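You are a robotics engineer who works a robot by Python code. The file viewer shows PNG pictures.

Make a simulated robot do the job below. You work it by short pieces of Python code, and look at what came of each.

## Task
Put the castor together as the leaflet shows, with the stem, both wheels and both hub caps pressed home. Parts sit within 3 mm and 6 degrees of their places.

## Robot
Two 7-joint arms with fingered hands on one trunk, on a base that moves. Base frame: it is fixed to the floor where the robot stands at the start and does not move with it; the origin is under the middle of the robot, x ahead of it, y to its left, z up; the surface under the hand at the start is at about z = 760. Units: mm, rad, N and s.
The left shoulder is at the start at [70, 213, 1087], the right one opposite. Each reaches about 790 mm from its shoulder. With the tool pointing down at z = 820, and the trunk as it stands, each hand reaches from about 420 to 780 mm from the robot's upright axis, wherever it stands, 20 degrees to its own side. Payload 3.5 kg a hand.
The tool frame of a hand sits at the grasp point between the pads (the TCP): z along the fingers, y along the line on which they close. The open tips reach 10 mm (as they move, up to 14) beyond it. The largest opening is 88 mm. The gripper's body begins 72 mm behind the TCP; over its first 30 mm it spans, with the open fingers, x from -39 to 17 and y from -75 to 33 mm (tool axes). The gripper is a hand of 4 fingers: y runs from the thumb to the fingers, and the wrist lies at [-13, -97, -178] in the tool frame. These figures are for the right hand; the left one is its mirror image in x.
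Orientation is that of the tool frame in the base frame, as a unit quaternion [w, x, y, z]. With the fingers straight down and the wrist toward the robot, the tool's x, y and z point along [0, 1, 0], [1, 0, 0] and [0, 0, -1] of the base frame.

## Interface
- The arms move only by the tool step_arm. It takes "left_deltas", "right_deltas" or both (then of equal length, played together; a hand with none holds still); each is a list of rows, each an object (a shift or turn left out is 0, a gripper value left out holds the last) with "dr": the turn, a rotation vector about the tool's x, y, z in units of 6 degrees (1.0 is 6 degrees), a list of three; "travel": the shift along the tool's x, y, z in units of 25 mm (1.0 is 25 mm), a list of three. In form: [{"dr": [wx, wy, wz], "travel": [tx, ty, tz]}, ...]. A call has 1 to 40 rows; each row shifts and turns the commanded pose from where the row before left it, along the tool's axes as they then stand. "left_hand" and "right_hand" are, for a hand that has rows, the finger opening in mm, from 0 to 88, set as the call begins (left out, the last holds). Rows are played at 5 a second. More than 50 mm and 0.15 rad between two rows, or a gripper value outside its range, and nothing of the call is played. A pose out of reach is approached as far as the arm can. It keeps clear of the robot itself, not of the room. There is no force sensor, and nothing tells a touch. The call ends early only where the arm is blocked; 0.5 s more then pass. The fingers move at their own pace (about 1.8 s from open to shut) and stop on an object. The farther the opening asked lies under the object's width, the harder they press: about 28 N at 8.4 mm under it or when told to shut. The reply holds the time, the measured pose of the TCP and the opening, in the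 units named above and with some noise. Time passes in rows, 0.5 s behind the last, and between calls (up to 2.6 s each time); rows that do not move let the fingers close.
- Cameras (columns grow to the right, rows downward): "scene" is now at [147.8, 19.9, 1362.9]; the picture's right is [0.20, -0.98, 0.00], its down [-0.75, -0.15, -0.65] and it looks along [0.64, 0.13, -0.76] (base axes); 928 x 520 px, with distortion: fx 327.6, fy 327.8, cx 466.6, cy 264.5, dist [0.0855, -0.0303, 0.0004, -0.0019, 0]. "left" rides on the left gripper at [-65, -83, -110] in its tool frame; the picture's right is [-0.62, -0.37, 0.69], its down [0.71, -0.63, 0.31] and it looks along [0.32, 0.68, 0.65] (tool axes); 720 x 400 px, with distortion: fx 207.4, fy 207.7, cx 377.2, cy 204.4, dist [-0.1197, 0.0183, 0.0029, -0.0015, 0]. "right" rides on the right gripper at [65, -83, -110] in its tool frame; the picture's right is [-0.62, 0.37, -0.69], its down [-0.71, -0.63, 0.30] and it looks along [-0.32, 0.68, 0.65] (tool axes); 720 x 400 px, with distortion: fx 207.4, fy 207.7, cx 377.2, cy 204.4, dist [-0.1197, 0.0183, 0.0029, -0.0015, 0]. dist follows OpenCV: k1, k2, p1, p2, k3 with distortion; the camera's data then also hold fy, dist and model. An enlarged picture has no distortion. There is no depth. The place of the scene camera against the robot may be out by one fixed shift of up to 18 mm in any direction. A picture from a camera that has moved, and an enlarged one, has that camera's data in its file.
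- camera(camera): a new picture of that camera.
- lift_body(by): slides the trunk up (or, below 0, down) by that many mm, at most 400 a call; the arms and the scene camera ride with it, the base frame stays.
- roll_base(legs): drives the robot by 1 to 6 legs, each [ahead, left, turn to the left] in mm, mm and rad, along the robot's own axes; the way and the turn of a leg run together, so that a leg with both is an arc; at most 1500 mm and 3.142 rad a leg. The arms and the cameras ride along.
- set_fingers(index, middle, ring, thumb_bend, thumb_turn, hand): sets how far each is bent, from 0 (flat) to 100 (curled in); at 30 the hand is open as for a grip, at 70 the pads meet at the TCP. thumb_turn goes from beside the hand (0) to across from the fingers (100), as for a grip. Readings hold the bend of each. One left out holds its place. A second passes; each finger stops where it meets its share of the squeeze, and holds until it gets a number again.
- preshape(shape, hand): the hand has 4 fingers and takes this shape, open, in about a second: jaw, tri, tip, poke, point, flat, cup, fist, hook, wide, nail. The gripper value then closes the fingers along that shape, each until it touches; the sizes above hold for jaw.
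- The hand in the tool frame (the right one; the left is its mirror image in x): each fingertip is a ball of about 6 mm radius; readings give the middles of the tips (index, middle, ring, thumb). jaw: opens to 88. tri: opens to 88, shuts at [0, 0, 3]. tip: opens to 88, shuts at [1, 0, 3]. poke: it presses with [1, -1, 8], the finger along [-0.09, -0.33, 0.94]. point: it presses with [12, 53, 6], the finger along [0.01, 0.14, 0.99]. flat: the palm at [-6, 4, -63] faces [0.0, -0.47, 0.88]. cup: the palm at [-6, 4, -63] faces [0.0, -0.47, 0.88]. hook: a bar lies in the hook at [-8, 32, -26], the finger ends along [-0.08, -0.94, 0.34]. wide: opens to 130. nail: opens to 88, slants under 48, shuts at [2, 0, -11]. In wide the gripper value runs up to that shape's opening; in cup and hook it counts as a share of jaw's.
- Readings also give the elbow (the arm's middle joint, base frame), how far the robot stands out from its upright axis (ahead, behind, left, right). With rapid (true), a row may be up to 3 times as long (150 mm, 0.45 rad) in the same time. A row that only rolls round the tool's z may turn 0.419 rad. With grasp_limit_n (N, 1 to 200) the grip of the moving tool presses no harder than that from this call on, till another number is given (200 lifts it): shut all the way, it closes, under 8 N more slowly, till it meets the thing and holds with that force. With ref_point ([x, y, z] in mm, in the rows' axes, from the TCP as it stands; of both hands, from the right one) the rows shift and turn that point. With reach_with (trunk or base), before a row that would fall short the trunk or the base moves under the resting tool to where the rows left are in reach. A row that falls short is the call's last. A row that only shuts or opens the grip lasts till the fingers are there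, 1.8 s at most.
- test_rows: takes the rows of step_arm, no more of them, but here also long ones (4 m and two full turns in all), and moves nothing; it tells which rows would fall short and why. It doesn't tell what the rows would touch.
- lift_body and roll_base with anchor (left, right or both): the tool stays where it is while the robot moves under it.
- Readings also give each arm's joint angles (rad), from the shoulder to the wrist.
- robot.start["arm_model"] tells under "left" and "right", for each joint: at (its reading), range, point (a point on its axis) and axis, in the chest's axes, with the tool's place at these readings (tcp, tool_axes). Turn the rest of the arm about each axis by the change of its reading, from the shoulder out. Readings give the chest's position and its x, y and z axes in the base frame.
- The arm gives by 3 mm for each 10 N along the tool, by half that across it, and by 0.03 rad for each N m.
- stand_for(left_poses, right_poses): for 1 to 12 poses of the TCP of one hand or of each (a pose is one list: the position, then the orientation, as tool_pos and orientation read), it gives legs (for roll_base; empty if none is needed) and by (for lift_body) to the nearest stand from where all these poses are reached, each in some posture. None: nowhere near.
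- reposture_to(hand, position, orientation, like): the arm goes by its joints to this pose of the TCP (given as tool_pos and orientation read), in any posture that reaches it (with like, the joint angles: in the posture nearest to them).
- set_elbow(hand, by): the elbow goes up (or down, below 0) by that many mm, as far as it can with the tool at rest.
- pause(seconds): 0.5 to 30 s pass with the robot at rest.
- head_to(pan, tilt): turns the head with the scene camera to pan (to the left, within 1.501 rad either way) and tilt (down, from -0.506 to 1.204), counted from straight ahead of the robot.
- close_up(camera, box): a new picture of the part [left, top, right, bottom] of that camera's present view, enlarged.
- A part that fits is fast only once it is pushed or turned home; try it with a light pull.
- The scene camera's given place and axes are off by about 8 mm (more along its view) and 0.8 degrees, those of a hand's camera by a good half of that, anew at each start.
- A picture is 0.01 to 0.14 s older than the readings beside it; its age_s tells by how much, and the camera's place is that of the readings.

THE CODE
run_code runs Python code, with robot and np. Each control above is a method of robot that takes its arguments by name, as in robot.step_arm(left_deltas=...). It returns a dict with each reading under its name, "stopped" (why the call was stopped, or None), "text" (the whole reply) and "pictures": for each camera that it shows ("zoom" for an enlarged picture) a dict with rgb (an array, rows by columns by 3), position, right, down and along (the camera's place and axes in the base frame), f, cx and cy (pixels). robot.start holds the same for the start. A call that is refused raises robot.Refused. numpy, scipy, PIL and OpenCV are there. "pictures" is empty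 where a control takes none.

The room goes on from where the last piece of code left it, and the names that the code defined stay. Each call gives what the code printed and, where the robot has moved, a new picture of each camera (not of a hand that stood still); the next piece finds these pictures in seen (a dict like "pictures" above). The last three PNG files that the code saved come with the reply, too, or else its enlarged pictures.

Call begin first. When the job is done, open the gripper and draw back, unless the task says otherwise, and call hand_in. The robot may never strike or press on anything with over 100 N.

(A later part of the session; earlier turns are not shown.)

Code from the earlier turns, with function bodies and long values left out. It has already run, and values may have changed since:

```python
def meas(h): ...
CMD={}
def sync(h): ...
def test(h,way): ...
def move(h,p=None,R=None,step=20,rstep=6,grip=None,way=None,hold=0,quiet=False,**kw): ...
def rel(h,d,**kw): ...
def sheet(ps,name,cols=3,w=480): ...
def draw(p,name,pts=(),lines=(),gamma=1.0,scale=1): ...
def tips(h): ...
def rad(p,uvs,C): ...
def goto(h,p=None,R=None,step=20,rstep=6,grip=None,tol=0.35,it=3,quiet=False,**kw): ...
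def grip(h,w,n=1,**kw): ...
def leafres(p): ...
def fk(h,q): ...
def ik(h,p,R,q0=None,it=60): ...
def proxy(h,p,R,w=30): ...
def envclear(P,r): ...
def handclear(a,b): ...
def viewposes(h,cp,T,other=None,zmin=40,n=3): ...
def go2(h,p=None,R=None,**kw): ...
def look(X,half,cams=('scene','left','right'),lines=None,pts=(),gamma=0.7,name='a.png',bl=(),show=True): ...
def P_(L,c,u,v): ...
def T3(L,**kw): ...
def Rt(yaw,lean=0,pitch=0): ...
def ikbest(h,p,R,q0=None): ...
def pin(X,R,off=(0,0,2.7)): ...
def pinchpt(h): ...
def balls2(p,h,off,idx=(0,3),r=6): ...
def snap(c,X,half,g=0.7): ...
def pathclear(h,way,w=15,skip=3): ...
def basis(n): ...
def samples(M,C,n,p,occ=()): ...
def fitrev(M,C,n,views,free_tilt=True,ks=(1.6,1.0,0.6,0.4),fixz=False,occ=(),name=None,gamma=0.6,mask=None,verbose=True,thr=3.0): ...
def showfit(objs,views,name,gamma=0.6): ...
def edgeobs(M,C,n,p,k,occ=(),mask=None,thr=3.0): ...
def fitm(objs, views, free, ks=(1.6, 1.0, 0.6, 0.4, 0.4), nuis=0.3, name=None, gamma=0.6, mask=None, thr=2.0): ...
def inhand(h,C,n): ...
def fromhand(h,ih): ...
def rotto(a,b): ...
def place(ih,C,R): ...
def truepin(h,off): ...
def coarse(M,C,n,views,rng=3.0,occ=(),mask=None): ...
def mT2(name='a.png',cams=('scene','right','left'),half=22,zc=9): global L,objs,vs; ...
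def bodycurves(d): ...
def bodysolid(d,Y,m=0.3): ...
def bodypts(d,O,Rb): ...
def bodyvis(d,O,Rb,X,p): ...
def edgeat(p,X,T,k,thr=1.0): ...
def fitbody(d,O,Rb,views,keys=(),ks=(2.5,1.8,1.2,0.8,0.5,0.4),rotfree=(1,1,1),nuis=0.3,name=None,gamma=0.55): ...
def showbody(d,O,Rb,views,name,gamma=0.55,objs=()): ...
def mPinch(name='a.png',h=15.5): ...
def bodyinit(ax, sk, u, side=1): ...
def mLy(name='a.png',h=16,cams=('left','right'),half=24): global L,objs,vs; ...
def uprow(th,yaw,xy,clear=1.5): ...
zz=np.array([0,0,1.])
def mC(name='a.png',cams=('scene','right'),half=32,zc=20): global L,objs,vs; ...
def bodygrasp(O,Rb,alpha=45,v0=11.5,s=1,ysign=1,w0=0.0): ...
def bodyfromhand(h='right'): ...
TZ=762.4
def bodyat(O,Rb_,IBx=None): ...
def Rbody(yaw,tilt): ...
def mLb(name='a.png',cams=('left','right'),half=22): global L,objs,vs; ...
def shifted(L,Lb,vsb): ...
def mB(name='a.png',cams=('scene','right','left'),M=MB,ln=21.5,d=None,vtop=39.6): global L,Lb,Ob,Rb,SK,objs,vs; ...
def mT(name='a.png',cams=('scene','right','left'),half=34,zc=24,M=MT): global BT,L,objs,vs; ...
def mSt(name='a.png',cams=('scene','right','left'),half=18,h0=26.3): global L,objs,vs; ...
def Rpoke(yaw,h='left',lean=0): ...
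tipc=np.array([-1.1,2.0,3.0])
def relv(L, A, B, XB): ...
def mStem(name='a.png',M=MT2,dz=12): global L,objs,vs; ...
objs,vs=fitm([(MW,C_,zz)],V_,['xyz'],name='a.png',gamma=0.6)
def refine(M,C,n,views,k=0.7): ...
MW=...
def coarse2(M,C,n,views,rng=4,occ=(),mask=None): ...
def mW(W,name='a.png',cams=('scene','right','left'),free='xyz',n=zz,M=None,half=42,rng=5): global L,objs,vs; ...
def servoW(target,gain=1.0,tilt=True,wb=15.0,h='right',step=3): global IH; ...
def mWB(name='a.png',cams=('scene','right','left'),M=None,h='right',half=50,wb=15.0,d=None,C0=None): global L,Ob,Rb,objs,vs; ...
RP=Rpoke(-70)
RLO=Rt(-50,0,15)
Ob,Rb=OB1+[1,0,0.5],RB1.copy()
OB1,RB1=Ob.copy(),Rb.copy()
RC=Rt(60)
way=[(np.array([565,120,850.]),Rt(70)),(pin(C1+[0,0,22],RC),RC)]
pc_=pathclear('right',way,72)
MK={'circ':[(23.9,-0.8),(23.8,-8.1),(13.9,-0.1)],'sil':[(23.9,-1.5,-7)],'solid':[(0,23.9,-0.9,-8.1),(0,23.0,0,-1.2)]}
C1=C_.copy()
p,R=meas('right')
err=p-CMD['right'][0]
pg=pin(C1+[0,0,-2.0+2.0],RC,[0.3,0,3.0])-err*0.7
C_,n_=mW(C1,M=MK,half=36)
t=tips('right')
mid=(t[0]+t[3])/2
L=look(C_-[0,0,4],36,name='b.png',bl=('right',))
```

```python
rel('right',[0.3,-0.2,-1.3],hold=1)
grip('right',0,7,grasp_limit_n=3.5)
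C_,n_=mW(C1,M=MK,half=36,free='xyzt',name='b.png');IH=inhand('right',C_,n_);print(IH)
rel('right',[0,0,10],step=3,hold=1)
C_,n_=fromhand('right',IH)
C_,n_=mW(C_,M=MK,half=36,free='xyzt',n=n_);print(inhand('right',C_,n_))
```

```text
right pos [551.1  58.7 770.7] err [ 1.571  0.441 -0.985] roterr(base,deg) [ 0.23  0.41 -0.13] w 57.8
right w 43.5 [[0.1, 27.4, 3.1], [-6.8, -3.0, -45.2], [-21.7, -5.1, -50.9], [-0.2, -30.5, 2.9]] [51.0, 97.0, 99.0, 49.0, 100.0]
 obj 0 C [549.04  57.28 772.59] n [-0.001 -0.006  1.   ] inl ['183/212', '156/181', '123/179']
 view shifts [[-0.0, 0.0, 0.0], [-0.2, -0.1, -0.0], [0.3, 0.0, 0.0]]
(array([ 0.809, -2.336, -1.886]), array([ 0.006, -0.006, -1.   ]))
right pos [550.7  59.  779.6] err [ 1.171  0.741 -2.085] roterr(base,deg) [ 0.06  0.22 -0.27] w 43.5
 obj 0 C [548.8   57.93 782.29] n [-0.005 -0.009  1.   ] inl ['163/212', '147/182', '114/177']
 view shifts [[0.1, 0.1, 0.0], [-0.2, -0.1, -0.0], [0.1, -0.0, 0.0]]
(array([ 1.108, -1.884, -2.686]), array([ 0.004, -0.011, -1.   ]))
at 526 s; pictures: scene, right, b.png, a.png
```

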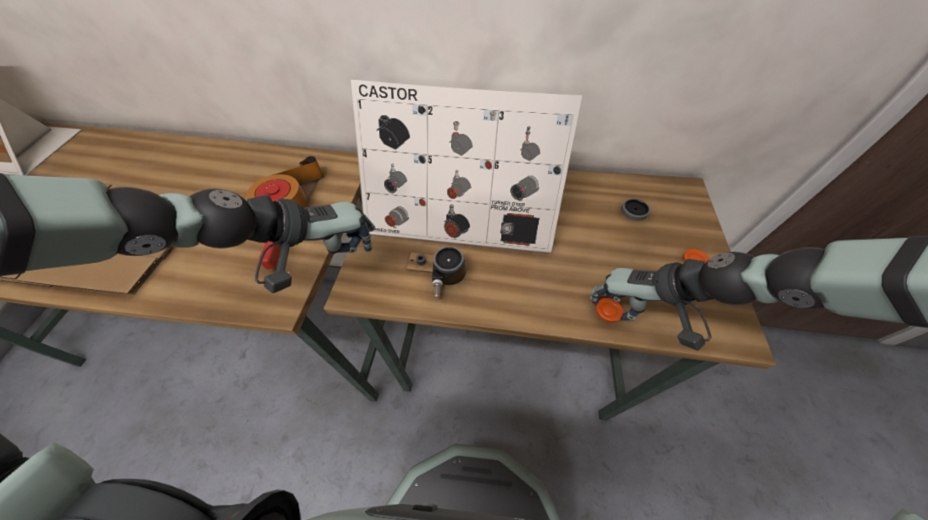

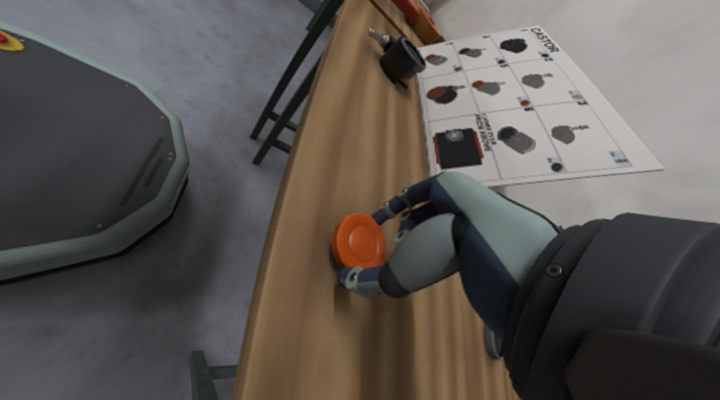

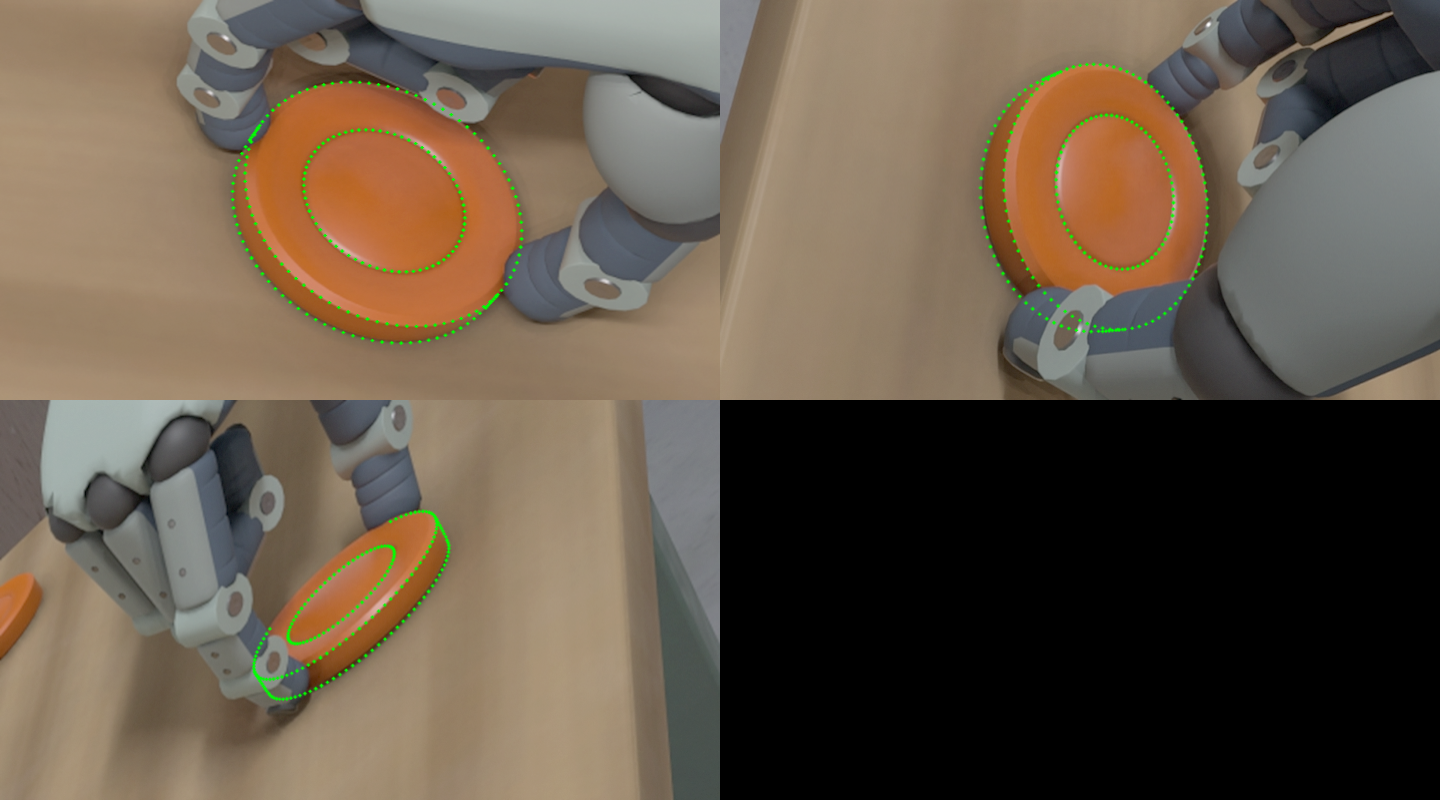

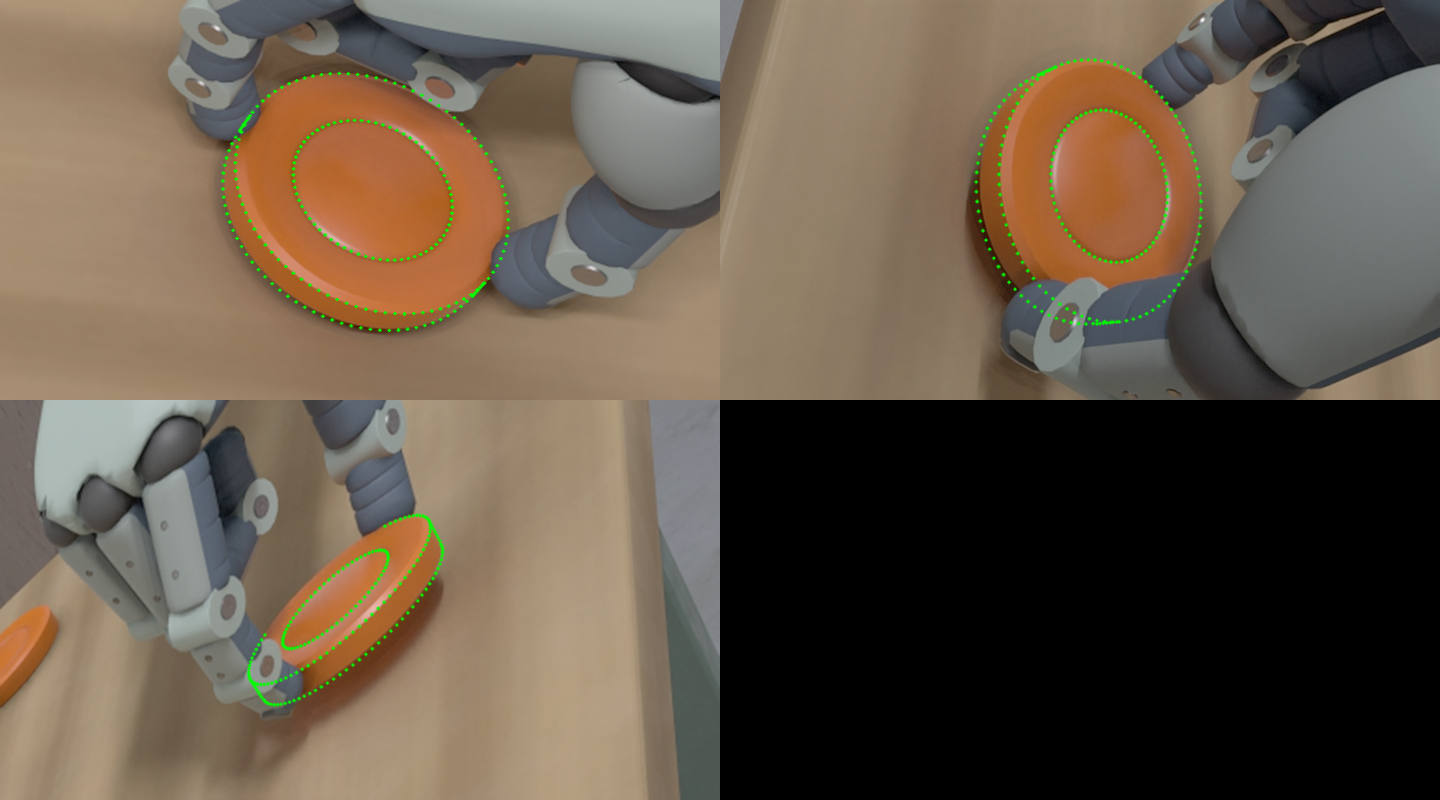

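```python
IH=(np.array([1.0,-2.0,-2.2]),np.array([0.004,-0.009,-1.]))
WN=np.array([-0.03,0.015,0.9994]);WC=np.array([616.6,371.8,815.0])
RWP2=rotto(zz,WN)@Rt(104)
pw=place(IH,WC+WN*(8.1+7),RWP2)
sync('right')
way=[(np.array([575,110,795.]),RC),(np.array([595,200,805.]),Rt(75)),(np.array([598,285,838.]),Rt(95)),(pw+[0,0,6],RWP2),(pw,RWP2)]
pc_=pathclear('right',way,48);print(pc_,test('right',way)[:50])
if min(min(a) for a in pc_)>20:
    move('right',way=way,step=12,rstep=4,hold=2)
MWr={'circ':[(26.9,-0.1),(29.95,-1.6),(24.7,-2.0)],'sil':[],'solid':MW['solid']}
def mK(name='a.png',cams=('scene','right','left'),half=44,C0=None,h='right'):
    global objs,vs,L,WC,WN
    C_,n_=C0 or fromhand(h,IH)
    L=look(WC+WN*2,half,cams=cams,show=False)
    C_,V_=coarse2(MK,C_,n_,list(L.values()),5)
    W_=coarse(MWr,WC,WN,V_,3,occ=[(MK,C_,n_)])
    objs,vs=fitm([(MK,C_,n_),(MWr,W_,WN)],V_,['xyzt','xyzt'],ks=(2,1.4,1,0.6,0.4,0.4),nuis=0.3,name=name)
    WC,WN=objs[1][1],objs[1][2]
    U=objs[0][1]-8.1*objs[0][2]-WC;hh=U@WN;e=U-hh*WN;e[2]=hh
    print('cap underside - rim centre (lateral, height)',e.round(2),'tilt',(objs[0][2]-WN).round(3));return e
e=mK()
```

```text
[[32.0, 77.0], [47.0, 76.0], [57.0, 76.0], [85.0, 92.0], [79.0, 89.0]] every row is in reach
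right fingertips at the last
right pos [616.1 374.5 829.7] err [-0.6    0.324  1.826] roterr(base,deg) [-0.31 -0.04  0.02] w 43.8
 obj 0 C [615.14 372.12 828.82] n [-0.019  0.002  1.   ] inl ['144/214', '151/191', '132/191']
 obj 1 C [615.98 372.38 814.93] n [-0.034  0.016  0.999] inl ['111/168', '94/126', '128/160']
 view shifts [[-0.1, -0.2, -0.2], [-0.1, 0.0, 0.1], [0.2, 0.2, 0.1]]
cap underside - rim centre (lateral, height) [-0.49 -0.37  5.81] tilt [ 0.014 -0.015  0.001]
at 533 s; pictures: scene, right, a.png
```

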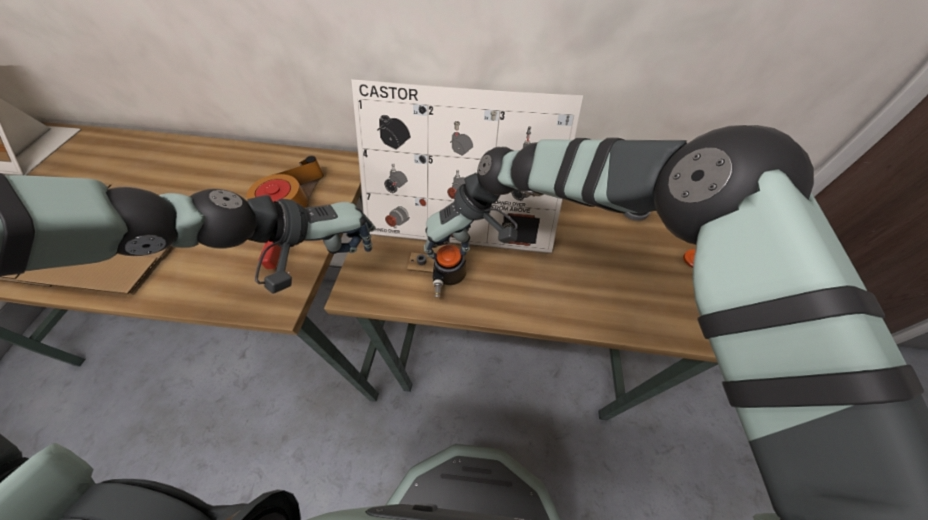

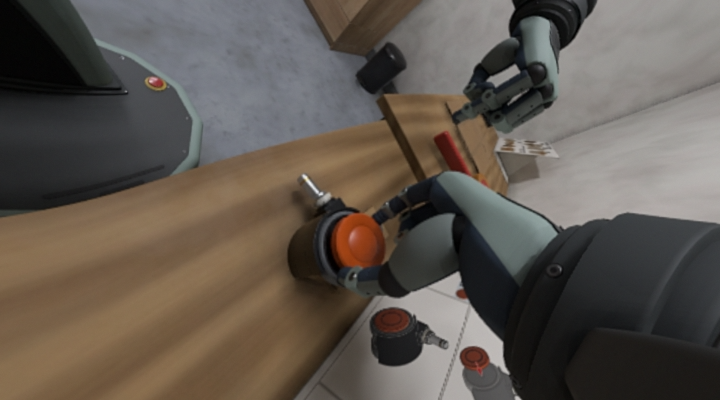

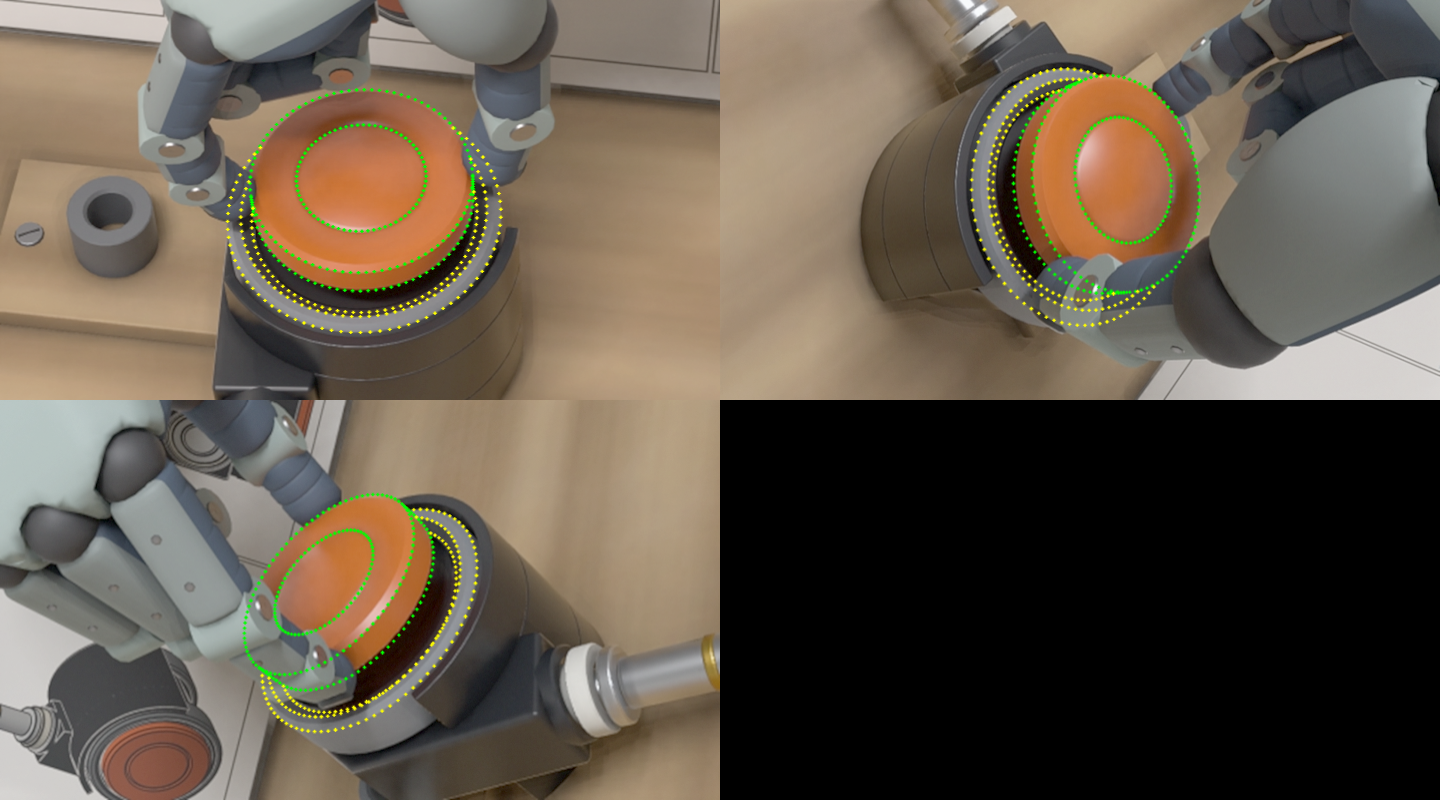

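```python
def servoK(e,hh,gain=0.7,h='right'):
    global IH
    IH=inhand(h,objs[0][1],objs[0][2])
    d=-gain*np.r_[e[:2],0]+WN*(hh-e[2]);rel(h,d,step=2,hold=1)
servoK(e,1.2)
e=mK()
```

```text
right pos [616.  374.2 824.1] err [-1.198 -0.157  0.831] roterr(base,deg) [-0.31 -0.04  0.02] w 43.1
 obj 0 C [615.41 372.92 824.52] n [-0.031  0.02   0.999] inl ['136/213', '139/190', '114/185']
 obj 1 C [615.48 372.69 815.43] n [-0.037  0.014  0.999] inl ['119/178', '95/129', '119/161']
 view shifts [[-0.1, 0.0, -0.1], [0.0, -0.1, -0.0], [0.1, 0.1, 0.1]]
cap underside - rim centre (lateral, height) [0.21 0.05 0.99] tilt [0.007 0.006 0.   ]
at 534 s; pictures: scene, right, a.png
```

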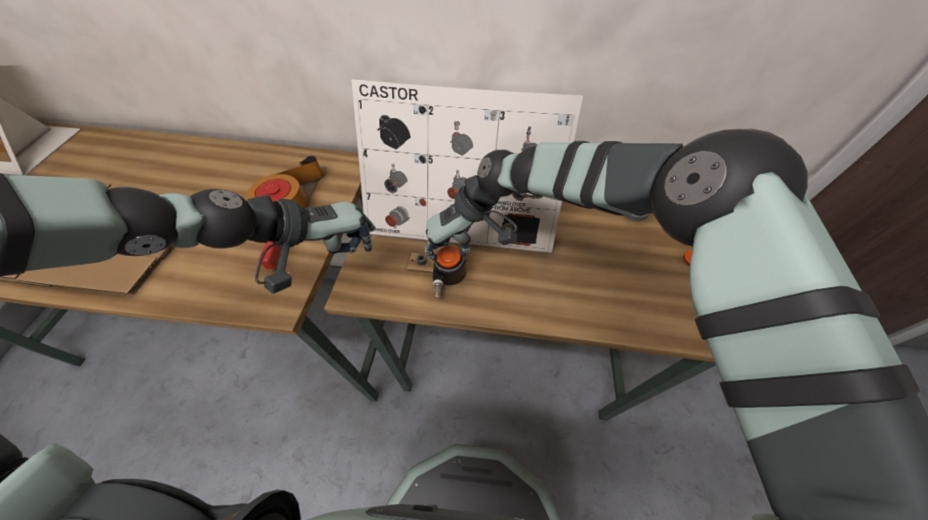

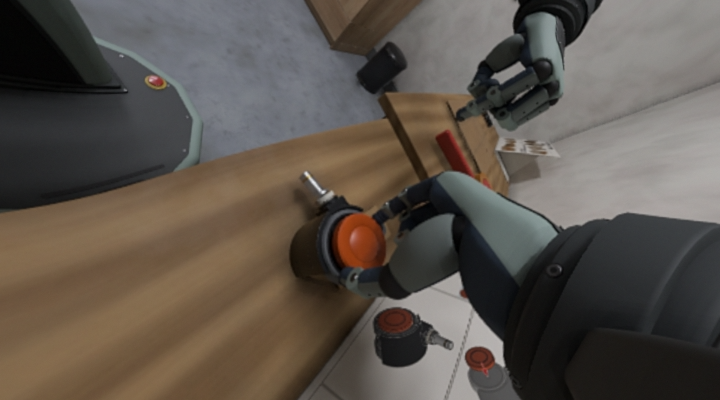

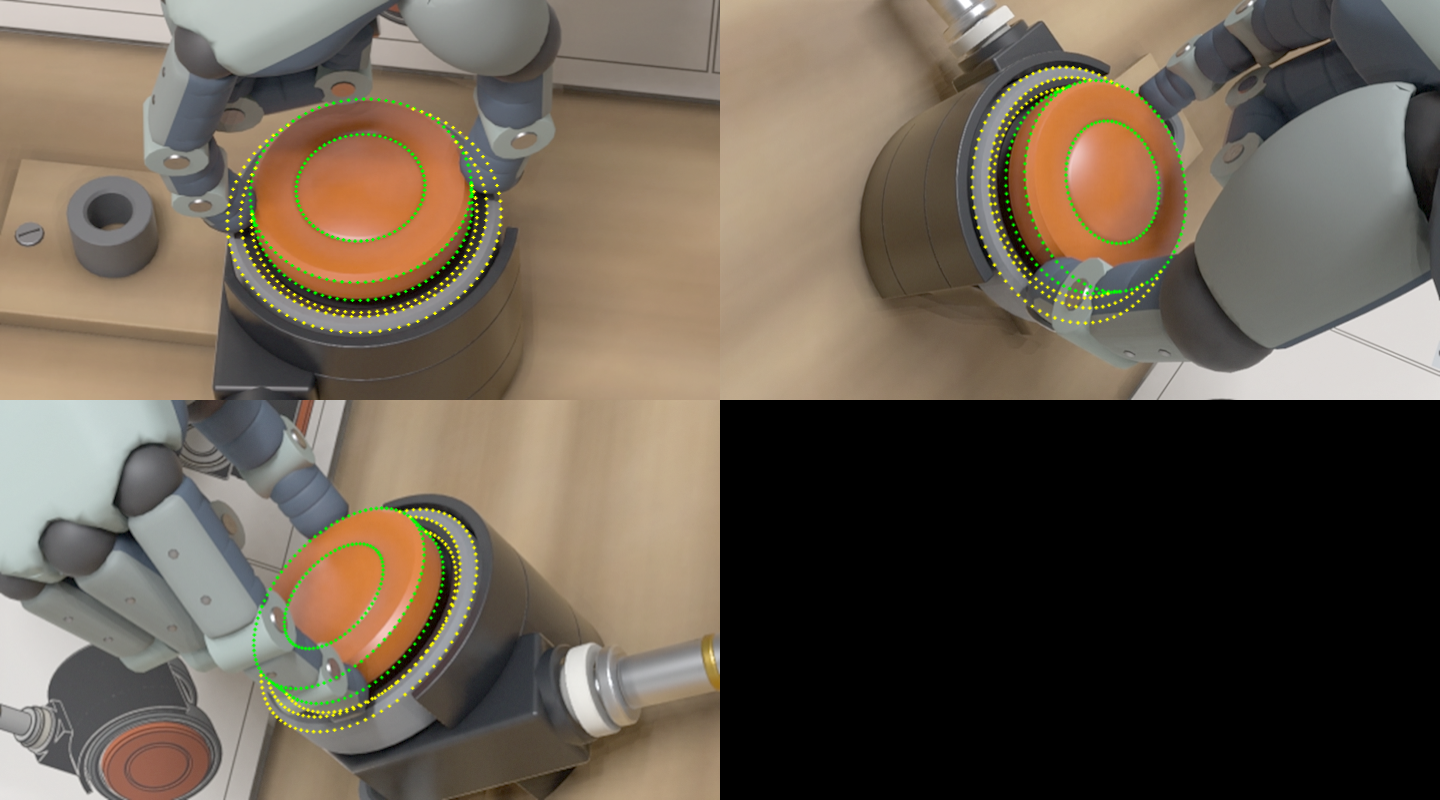

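```python
servoK(e,0.2,0.5)
e=mK(name='b.png')
if np.hypot(e[0],e[1])<1.2:
    grip('right',51,3);grip('right',60,2)
    e=mK(C0=(WC+WN*3,WN))
```

```text
right pos [616.1 374.1 824.3] err [-1.022 -0.221  1.819] roterr(base,deg) [-0.31 -0.04  0.02] w 43.1
 obj 0 C [615.57 372.73 824.46] n [-0.028  0.022  0.999] inl ['137/214', '143/188', '119/187']
 obj 1 C [615.63 372.85 815.38] n [-0.037  0.016  0.999] inl ['119/180', '100/130', '122/161']
 view shifts [[-0.1, 0.0, -0.1], [0.0, -0.3, 0.0], [0.1, 0.3, 0.1]]
cap underside - rim centre (lateral, height) [ 0.2  -0.31  0.97] tilt [0.009 0.006 0.   ]
right w 51.0 [[0.0, 31.2, 2.9], [-7.1, -2.9, -39.8], [-20.4, -6.3, -46.1], [-0.3, -31.8, 1.8]] [47.0, 93.0, 95.0, 47.0, 100.0]
right w 59.4 [[-0.5, 35.6, 2.7], [-7.1, -2.9, -39.8], [-20.4, -6.3, -46.1], [0.3, -36.0, 2.0]] [42.0, 93.0, 95.0, 44.0, 99.0]
 obj 0 C [615.33 373.01 818.  ] n [-0.039  0.013  0.999] inl ['151/188', '140/173', '113/166']
 obj 1 C [615.63 372.88 815.2 ] n [-0.029  0.015  0.999] inl ['183/230', '111/156', '141/181']
 view shifts [[0.1, -0.0, -0.1], [0.1, -0.3, 0.2], [-0.2, 0.3, -0.1]]
cap underside - rim centre (lateral, height) [-0.13  0.11 -5.29] tilt [-0.01  -0.002 -0.   ]
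at 537 s; pictures: scene, right, b.png, a.png
```

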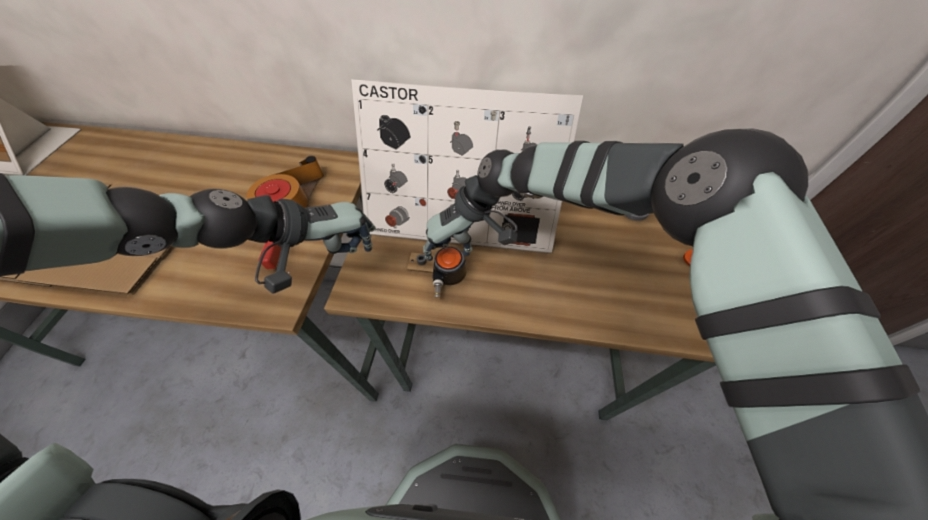

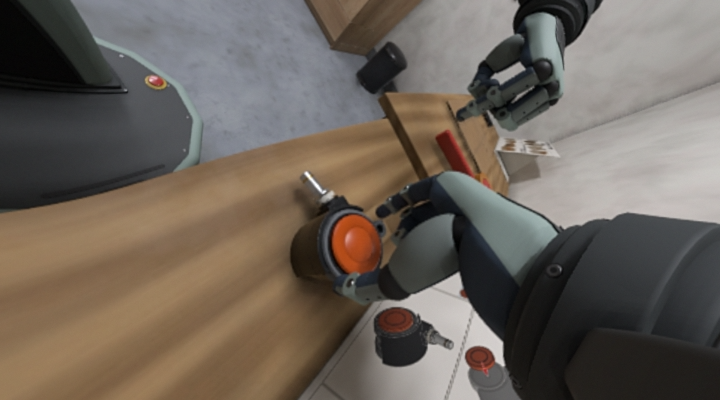

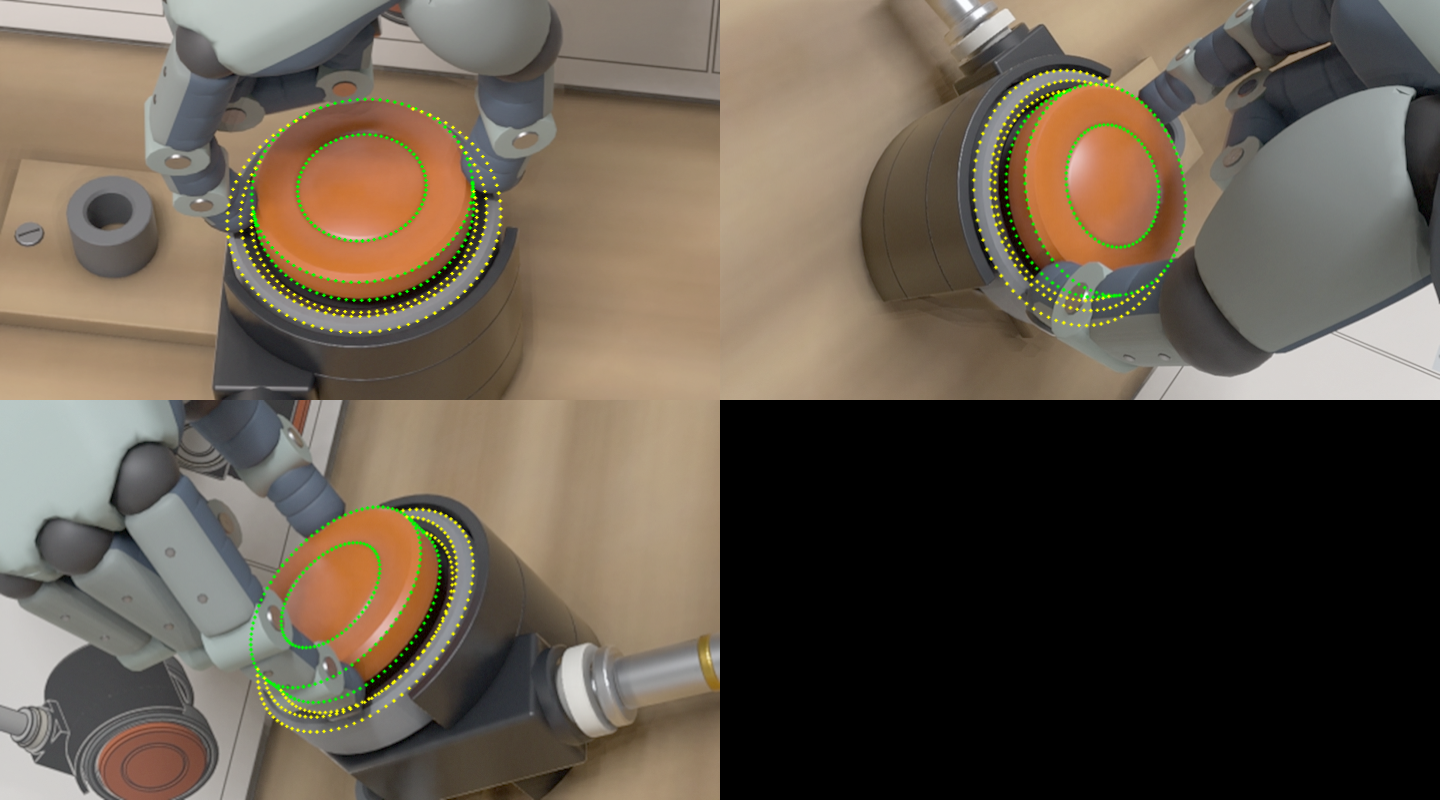

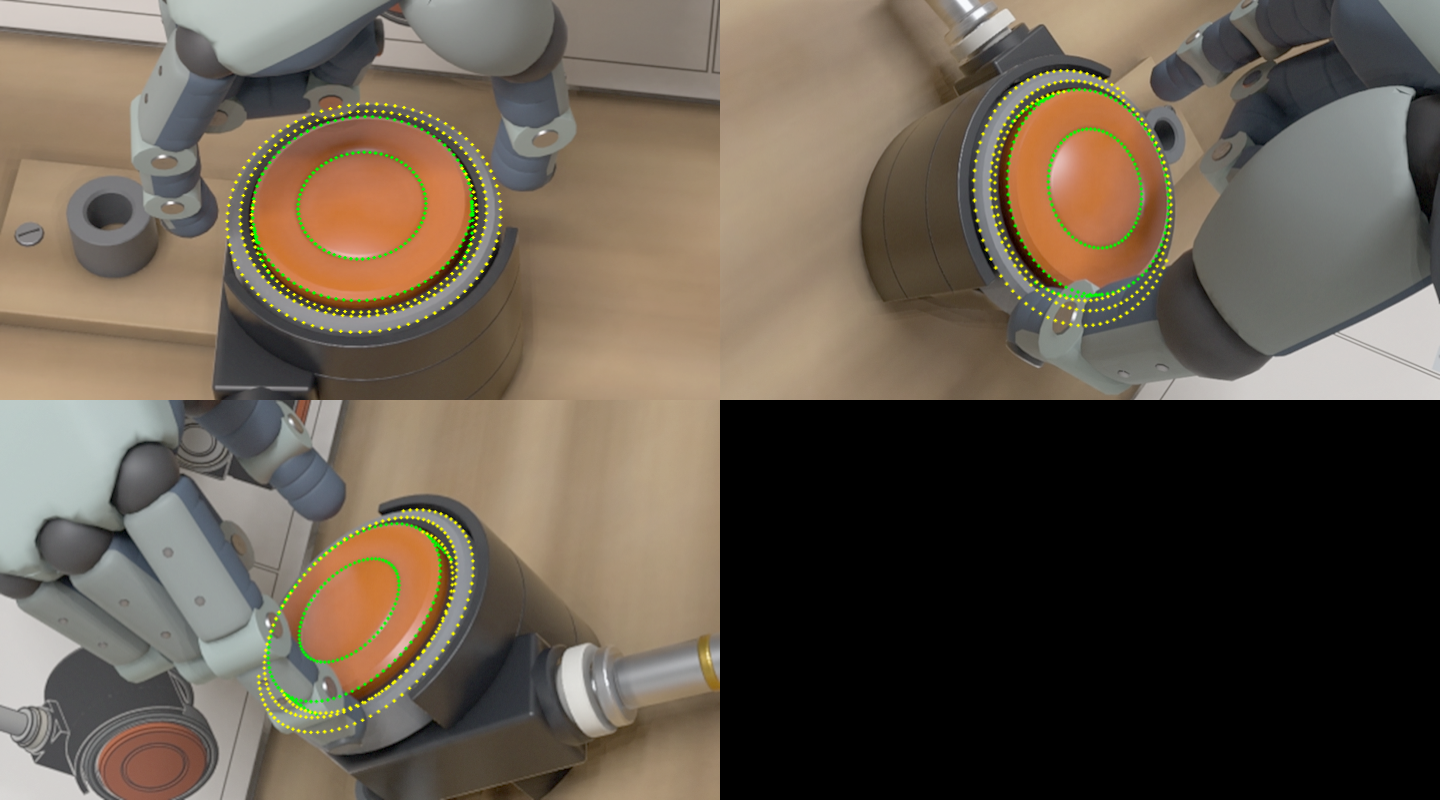

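```python
KT=objs[0][1].copy()
rel('right',[0,0,30],step=8)
move('right',way=[(np.array([605,300,870.]),None),(np.array([600,235,850.]),Rt(80))],step=20)
PT=KT+Rb@np.array([1.5,3.5,0.5])
pp=PT+[0,0,6+8]-RP@tipc
sync('left')
way=[(pp+[-10,30,50],RP),(pp+[0,0,12],RP),(pp,RP)]
print(pathclear('left',way,0))
move('left',way=way,step=16,hold=2,grasp_limit_n=200)
print(tips('left')[0]-PT)
L=look(KT+[0,0,4],32,show=False)
C_,V_=coarse2(MK,KT,WN,list(L.values()),5)
objs,vs=fitm([(MK,C_,WN)],V_,['xyz'],nuis=0.3)
KT=objs[0][1].copy();L=dict(zip(L.keys(),vs))
sheet([draw(p,None,pts=[KT],lines=[],gamma=0.7) for p in vs],'a.png',2,720)
```

```text
right pos [616.  375.8 853.7] err [-1.122  1.479  1.219] roterr(base,deg) [-0.31 -0.04 -0.1 ] w 59.4
right pos [599.4 234.4 850.5] err [-0.6 -0.6  0.5] roterr(base,deg) [0.01 0.11 0.24] w 59.4
[[130.0, 124.0], [92.0, 95.0], [80.0, 89.0]]
left pos [609.5 377.  832. ] err [-2.526 -0.478 -2.495] roterr(base,deg) [0.44 0.13 0.21] w 0.1
[-4.     2.199 11.345]
 obj 0 C [615.49 371.78 817.69] n [-0.029  0.015  0.999] inl ['147/203', '135/183', '164/204']
 view shifts [[0.1, -0.1, -0.1], [-0.2, 0.1, 0.0], [0.1, -0.1, 0.1]]
at 544 s; pictures: scene, right, left, a.png
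```

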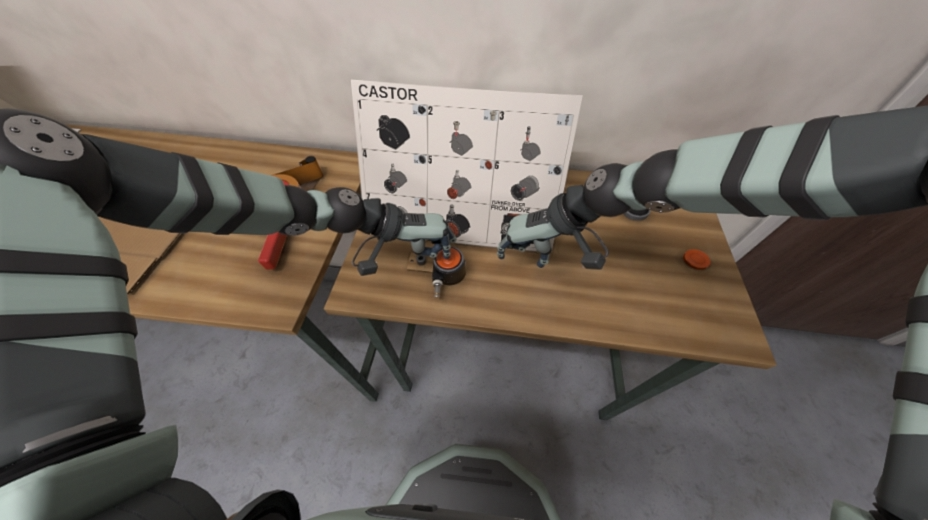

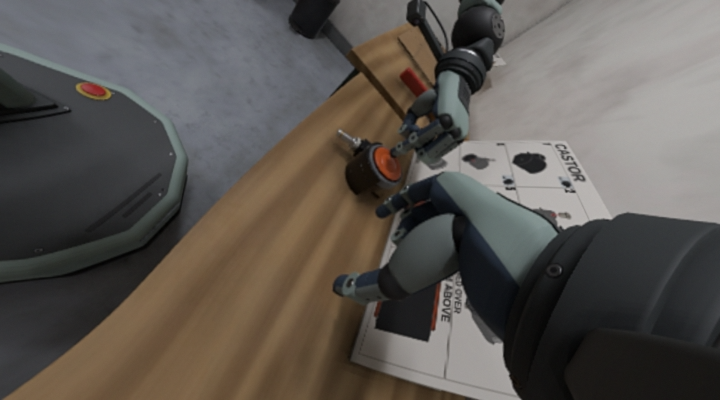

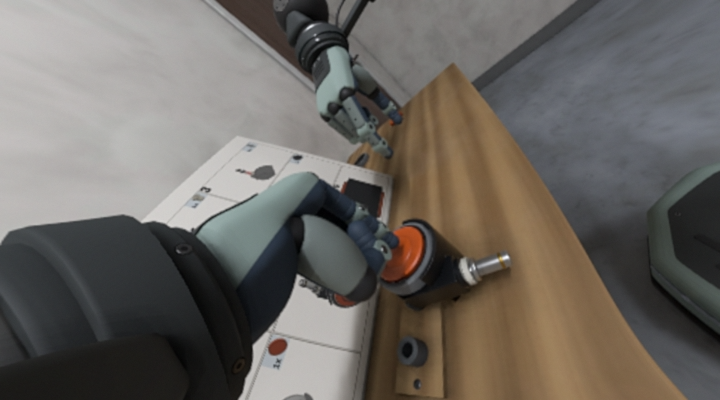

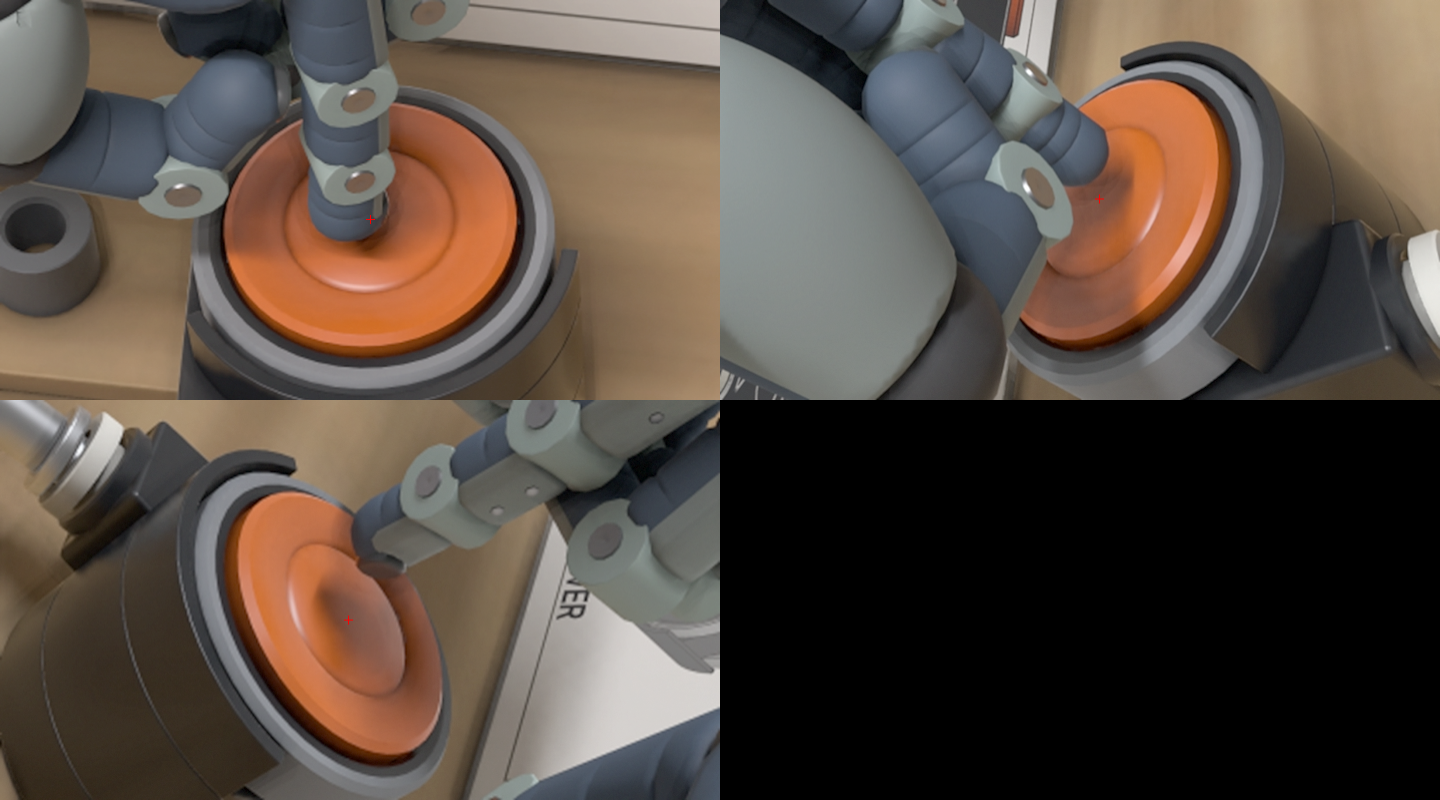

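```python
d_=relv(L,dict(scene=(345,204),left=(1075,152),right=(385,533)),dict(scene=(370,219),left=(1099,199),right=(348,620)),KT);print(d_)
want=Rb@np.array([1.5,3.5,0])
c=np.r_[(want-d_)[:2]*0.8,-(d_[2]-6.5)+2];print(c)
rel('left',c,step=4,hold=1)
rel('left',[0,0.3,-2-5],step=1.5,hold=1)
L=look(KT+[0,0,-8],42,name='c.png')
```

```text
[-8.322  2.423 14.941]
[ 3.798 -0.888 -6.441]
left pos [613.4 375.9 827.1] err [-2.425 -0.69  -0.954] roterr(base,deg) [0.44 0.15 0.32] w 0.1
left pos [615.6 377.  821.5] err [-0.225  0.11   0.446] roterr(base,deg) [0.21 0.07 0.1 ] w 0.1
at 546 s; pictures: scene, left, c.png
```

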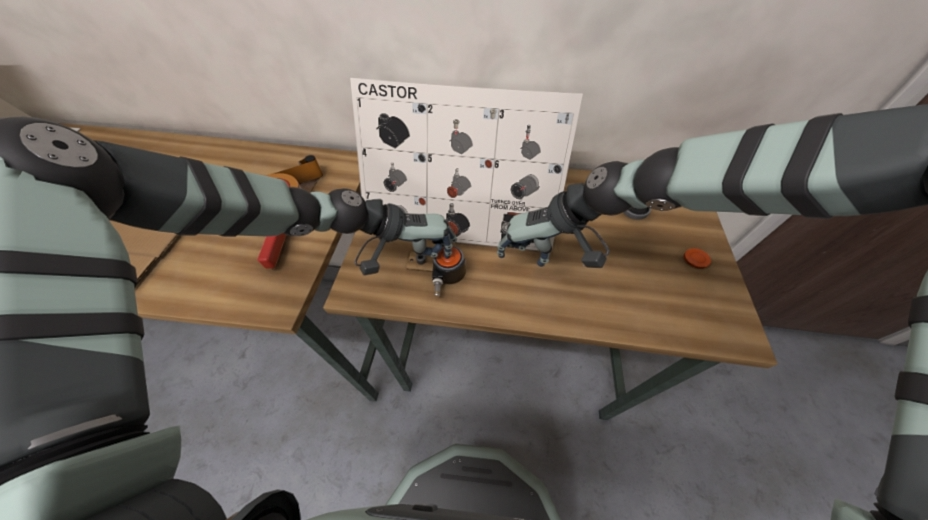

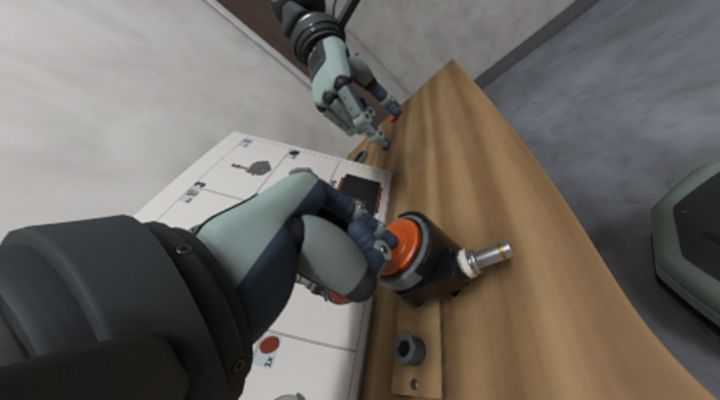

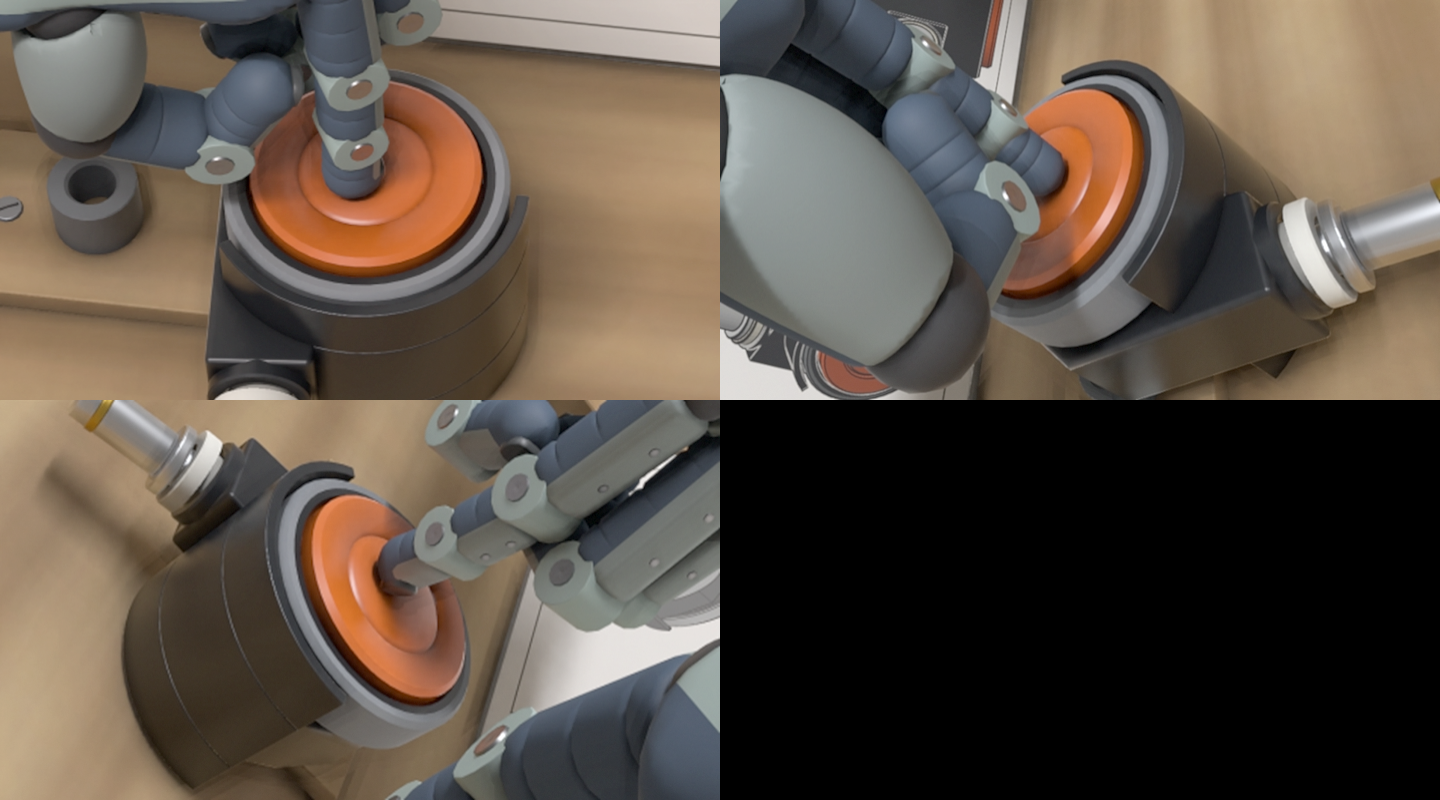

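```python
rel('left',[-0.9,1.6,-9.5],step=1.5,hold=3)
L=look(KT+[0,0,-8],42,name='b.png')
rel('left',[0.8,-1.8,13],step=3)
rel('left',[-5,10,30],step=10)
move('left',way=[(np.array([585,450,880.]),None),(np.array([570,505,895.]),RLO)],step=20)
e=mK(C0=(KT,WN))
```

```text
left pos [615.4 374.2 822.2] err [ 0.475 -4.29  10.646] roterr(base,deg) [-0.36 -0.67 -0.12] w 0.1
left pos [613.8 377.5 823. ] err [-1.925  0.81  -1.554] roterr(base,deg) [0.46 0.02 0.23] w 0.1
left pos [610.6 385.8 852.4] err [-0.125 -0.89  -2.154] roterr(base,deg) [ 0.32  0.14 -0.27] w 0.1
left pos [567.6 504.8 894.1] err [-2.4 -0.2 -0.9] roterr(base,deg) [ 0.07 -0.29 -0.21] w 0.1
 obj 0 C [615.81 372.94 817.84] n [-0.035  0.016  0.999] inl ['145/191', '144/178', '124/181']
 obj 1 C [615.78 372.99 815.1 ] n [-0.029  0.014  0.999] inl ['201/235', '142/183', '167/192']
 view shifts [[0.1, 0.1, -0.2], [-0.2, -0.2, -0.1], [0.0, 0.1, 0.3]]
cap underside - rim centre (lateral, height) [ 0.15 -0.1  -5.36] tilt [-0.005  0.002 -0.   ]
at 553 s; pictures: scene, left, b.png, a.png
```

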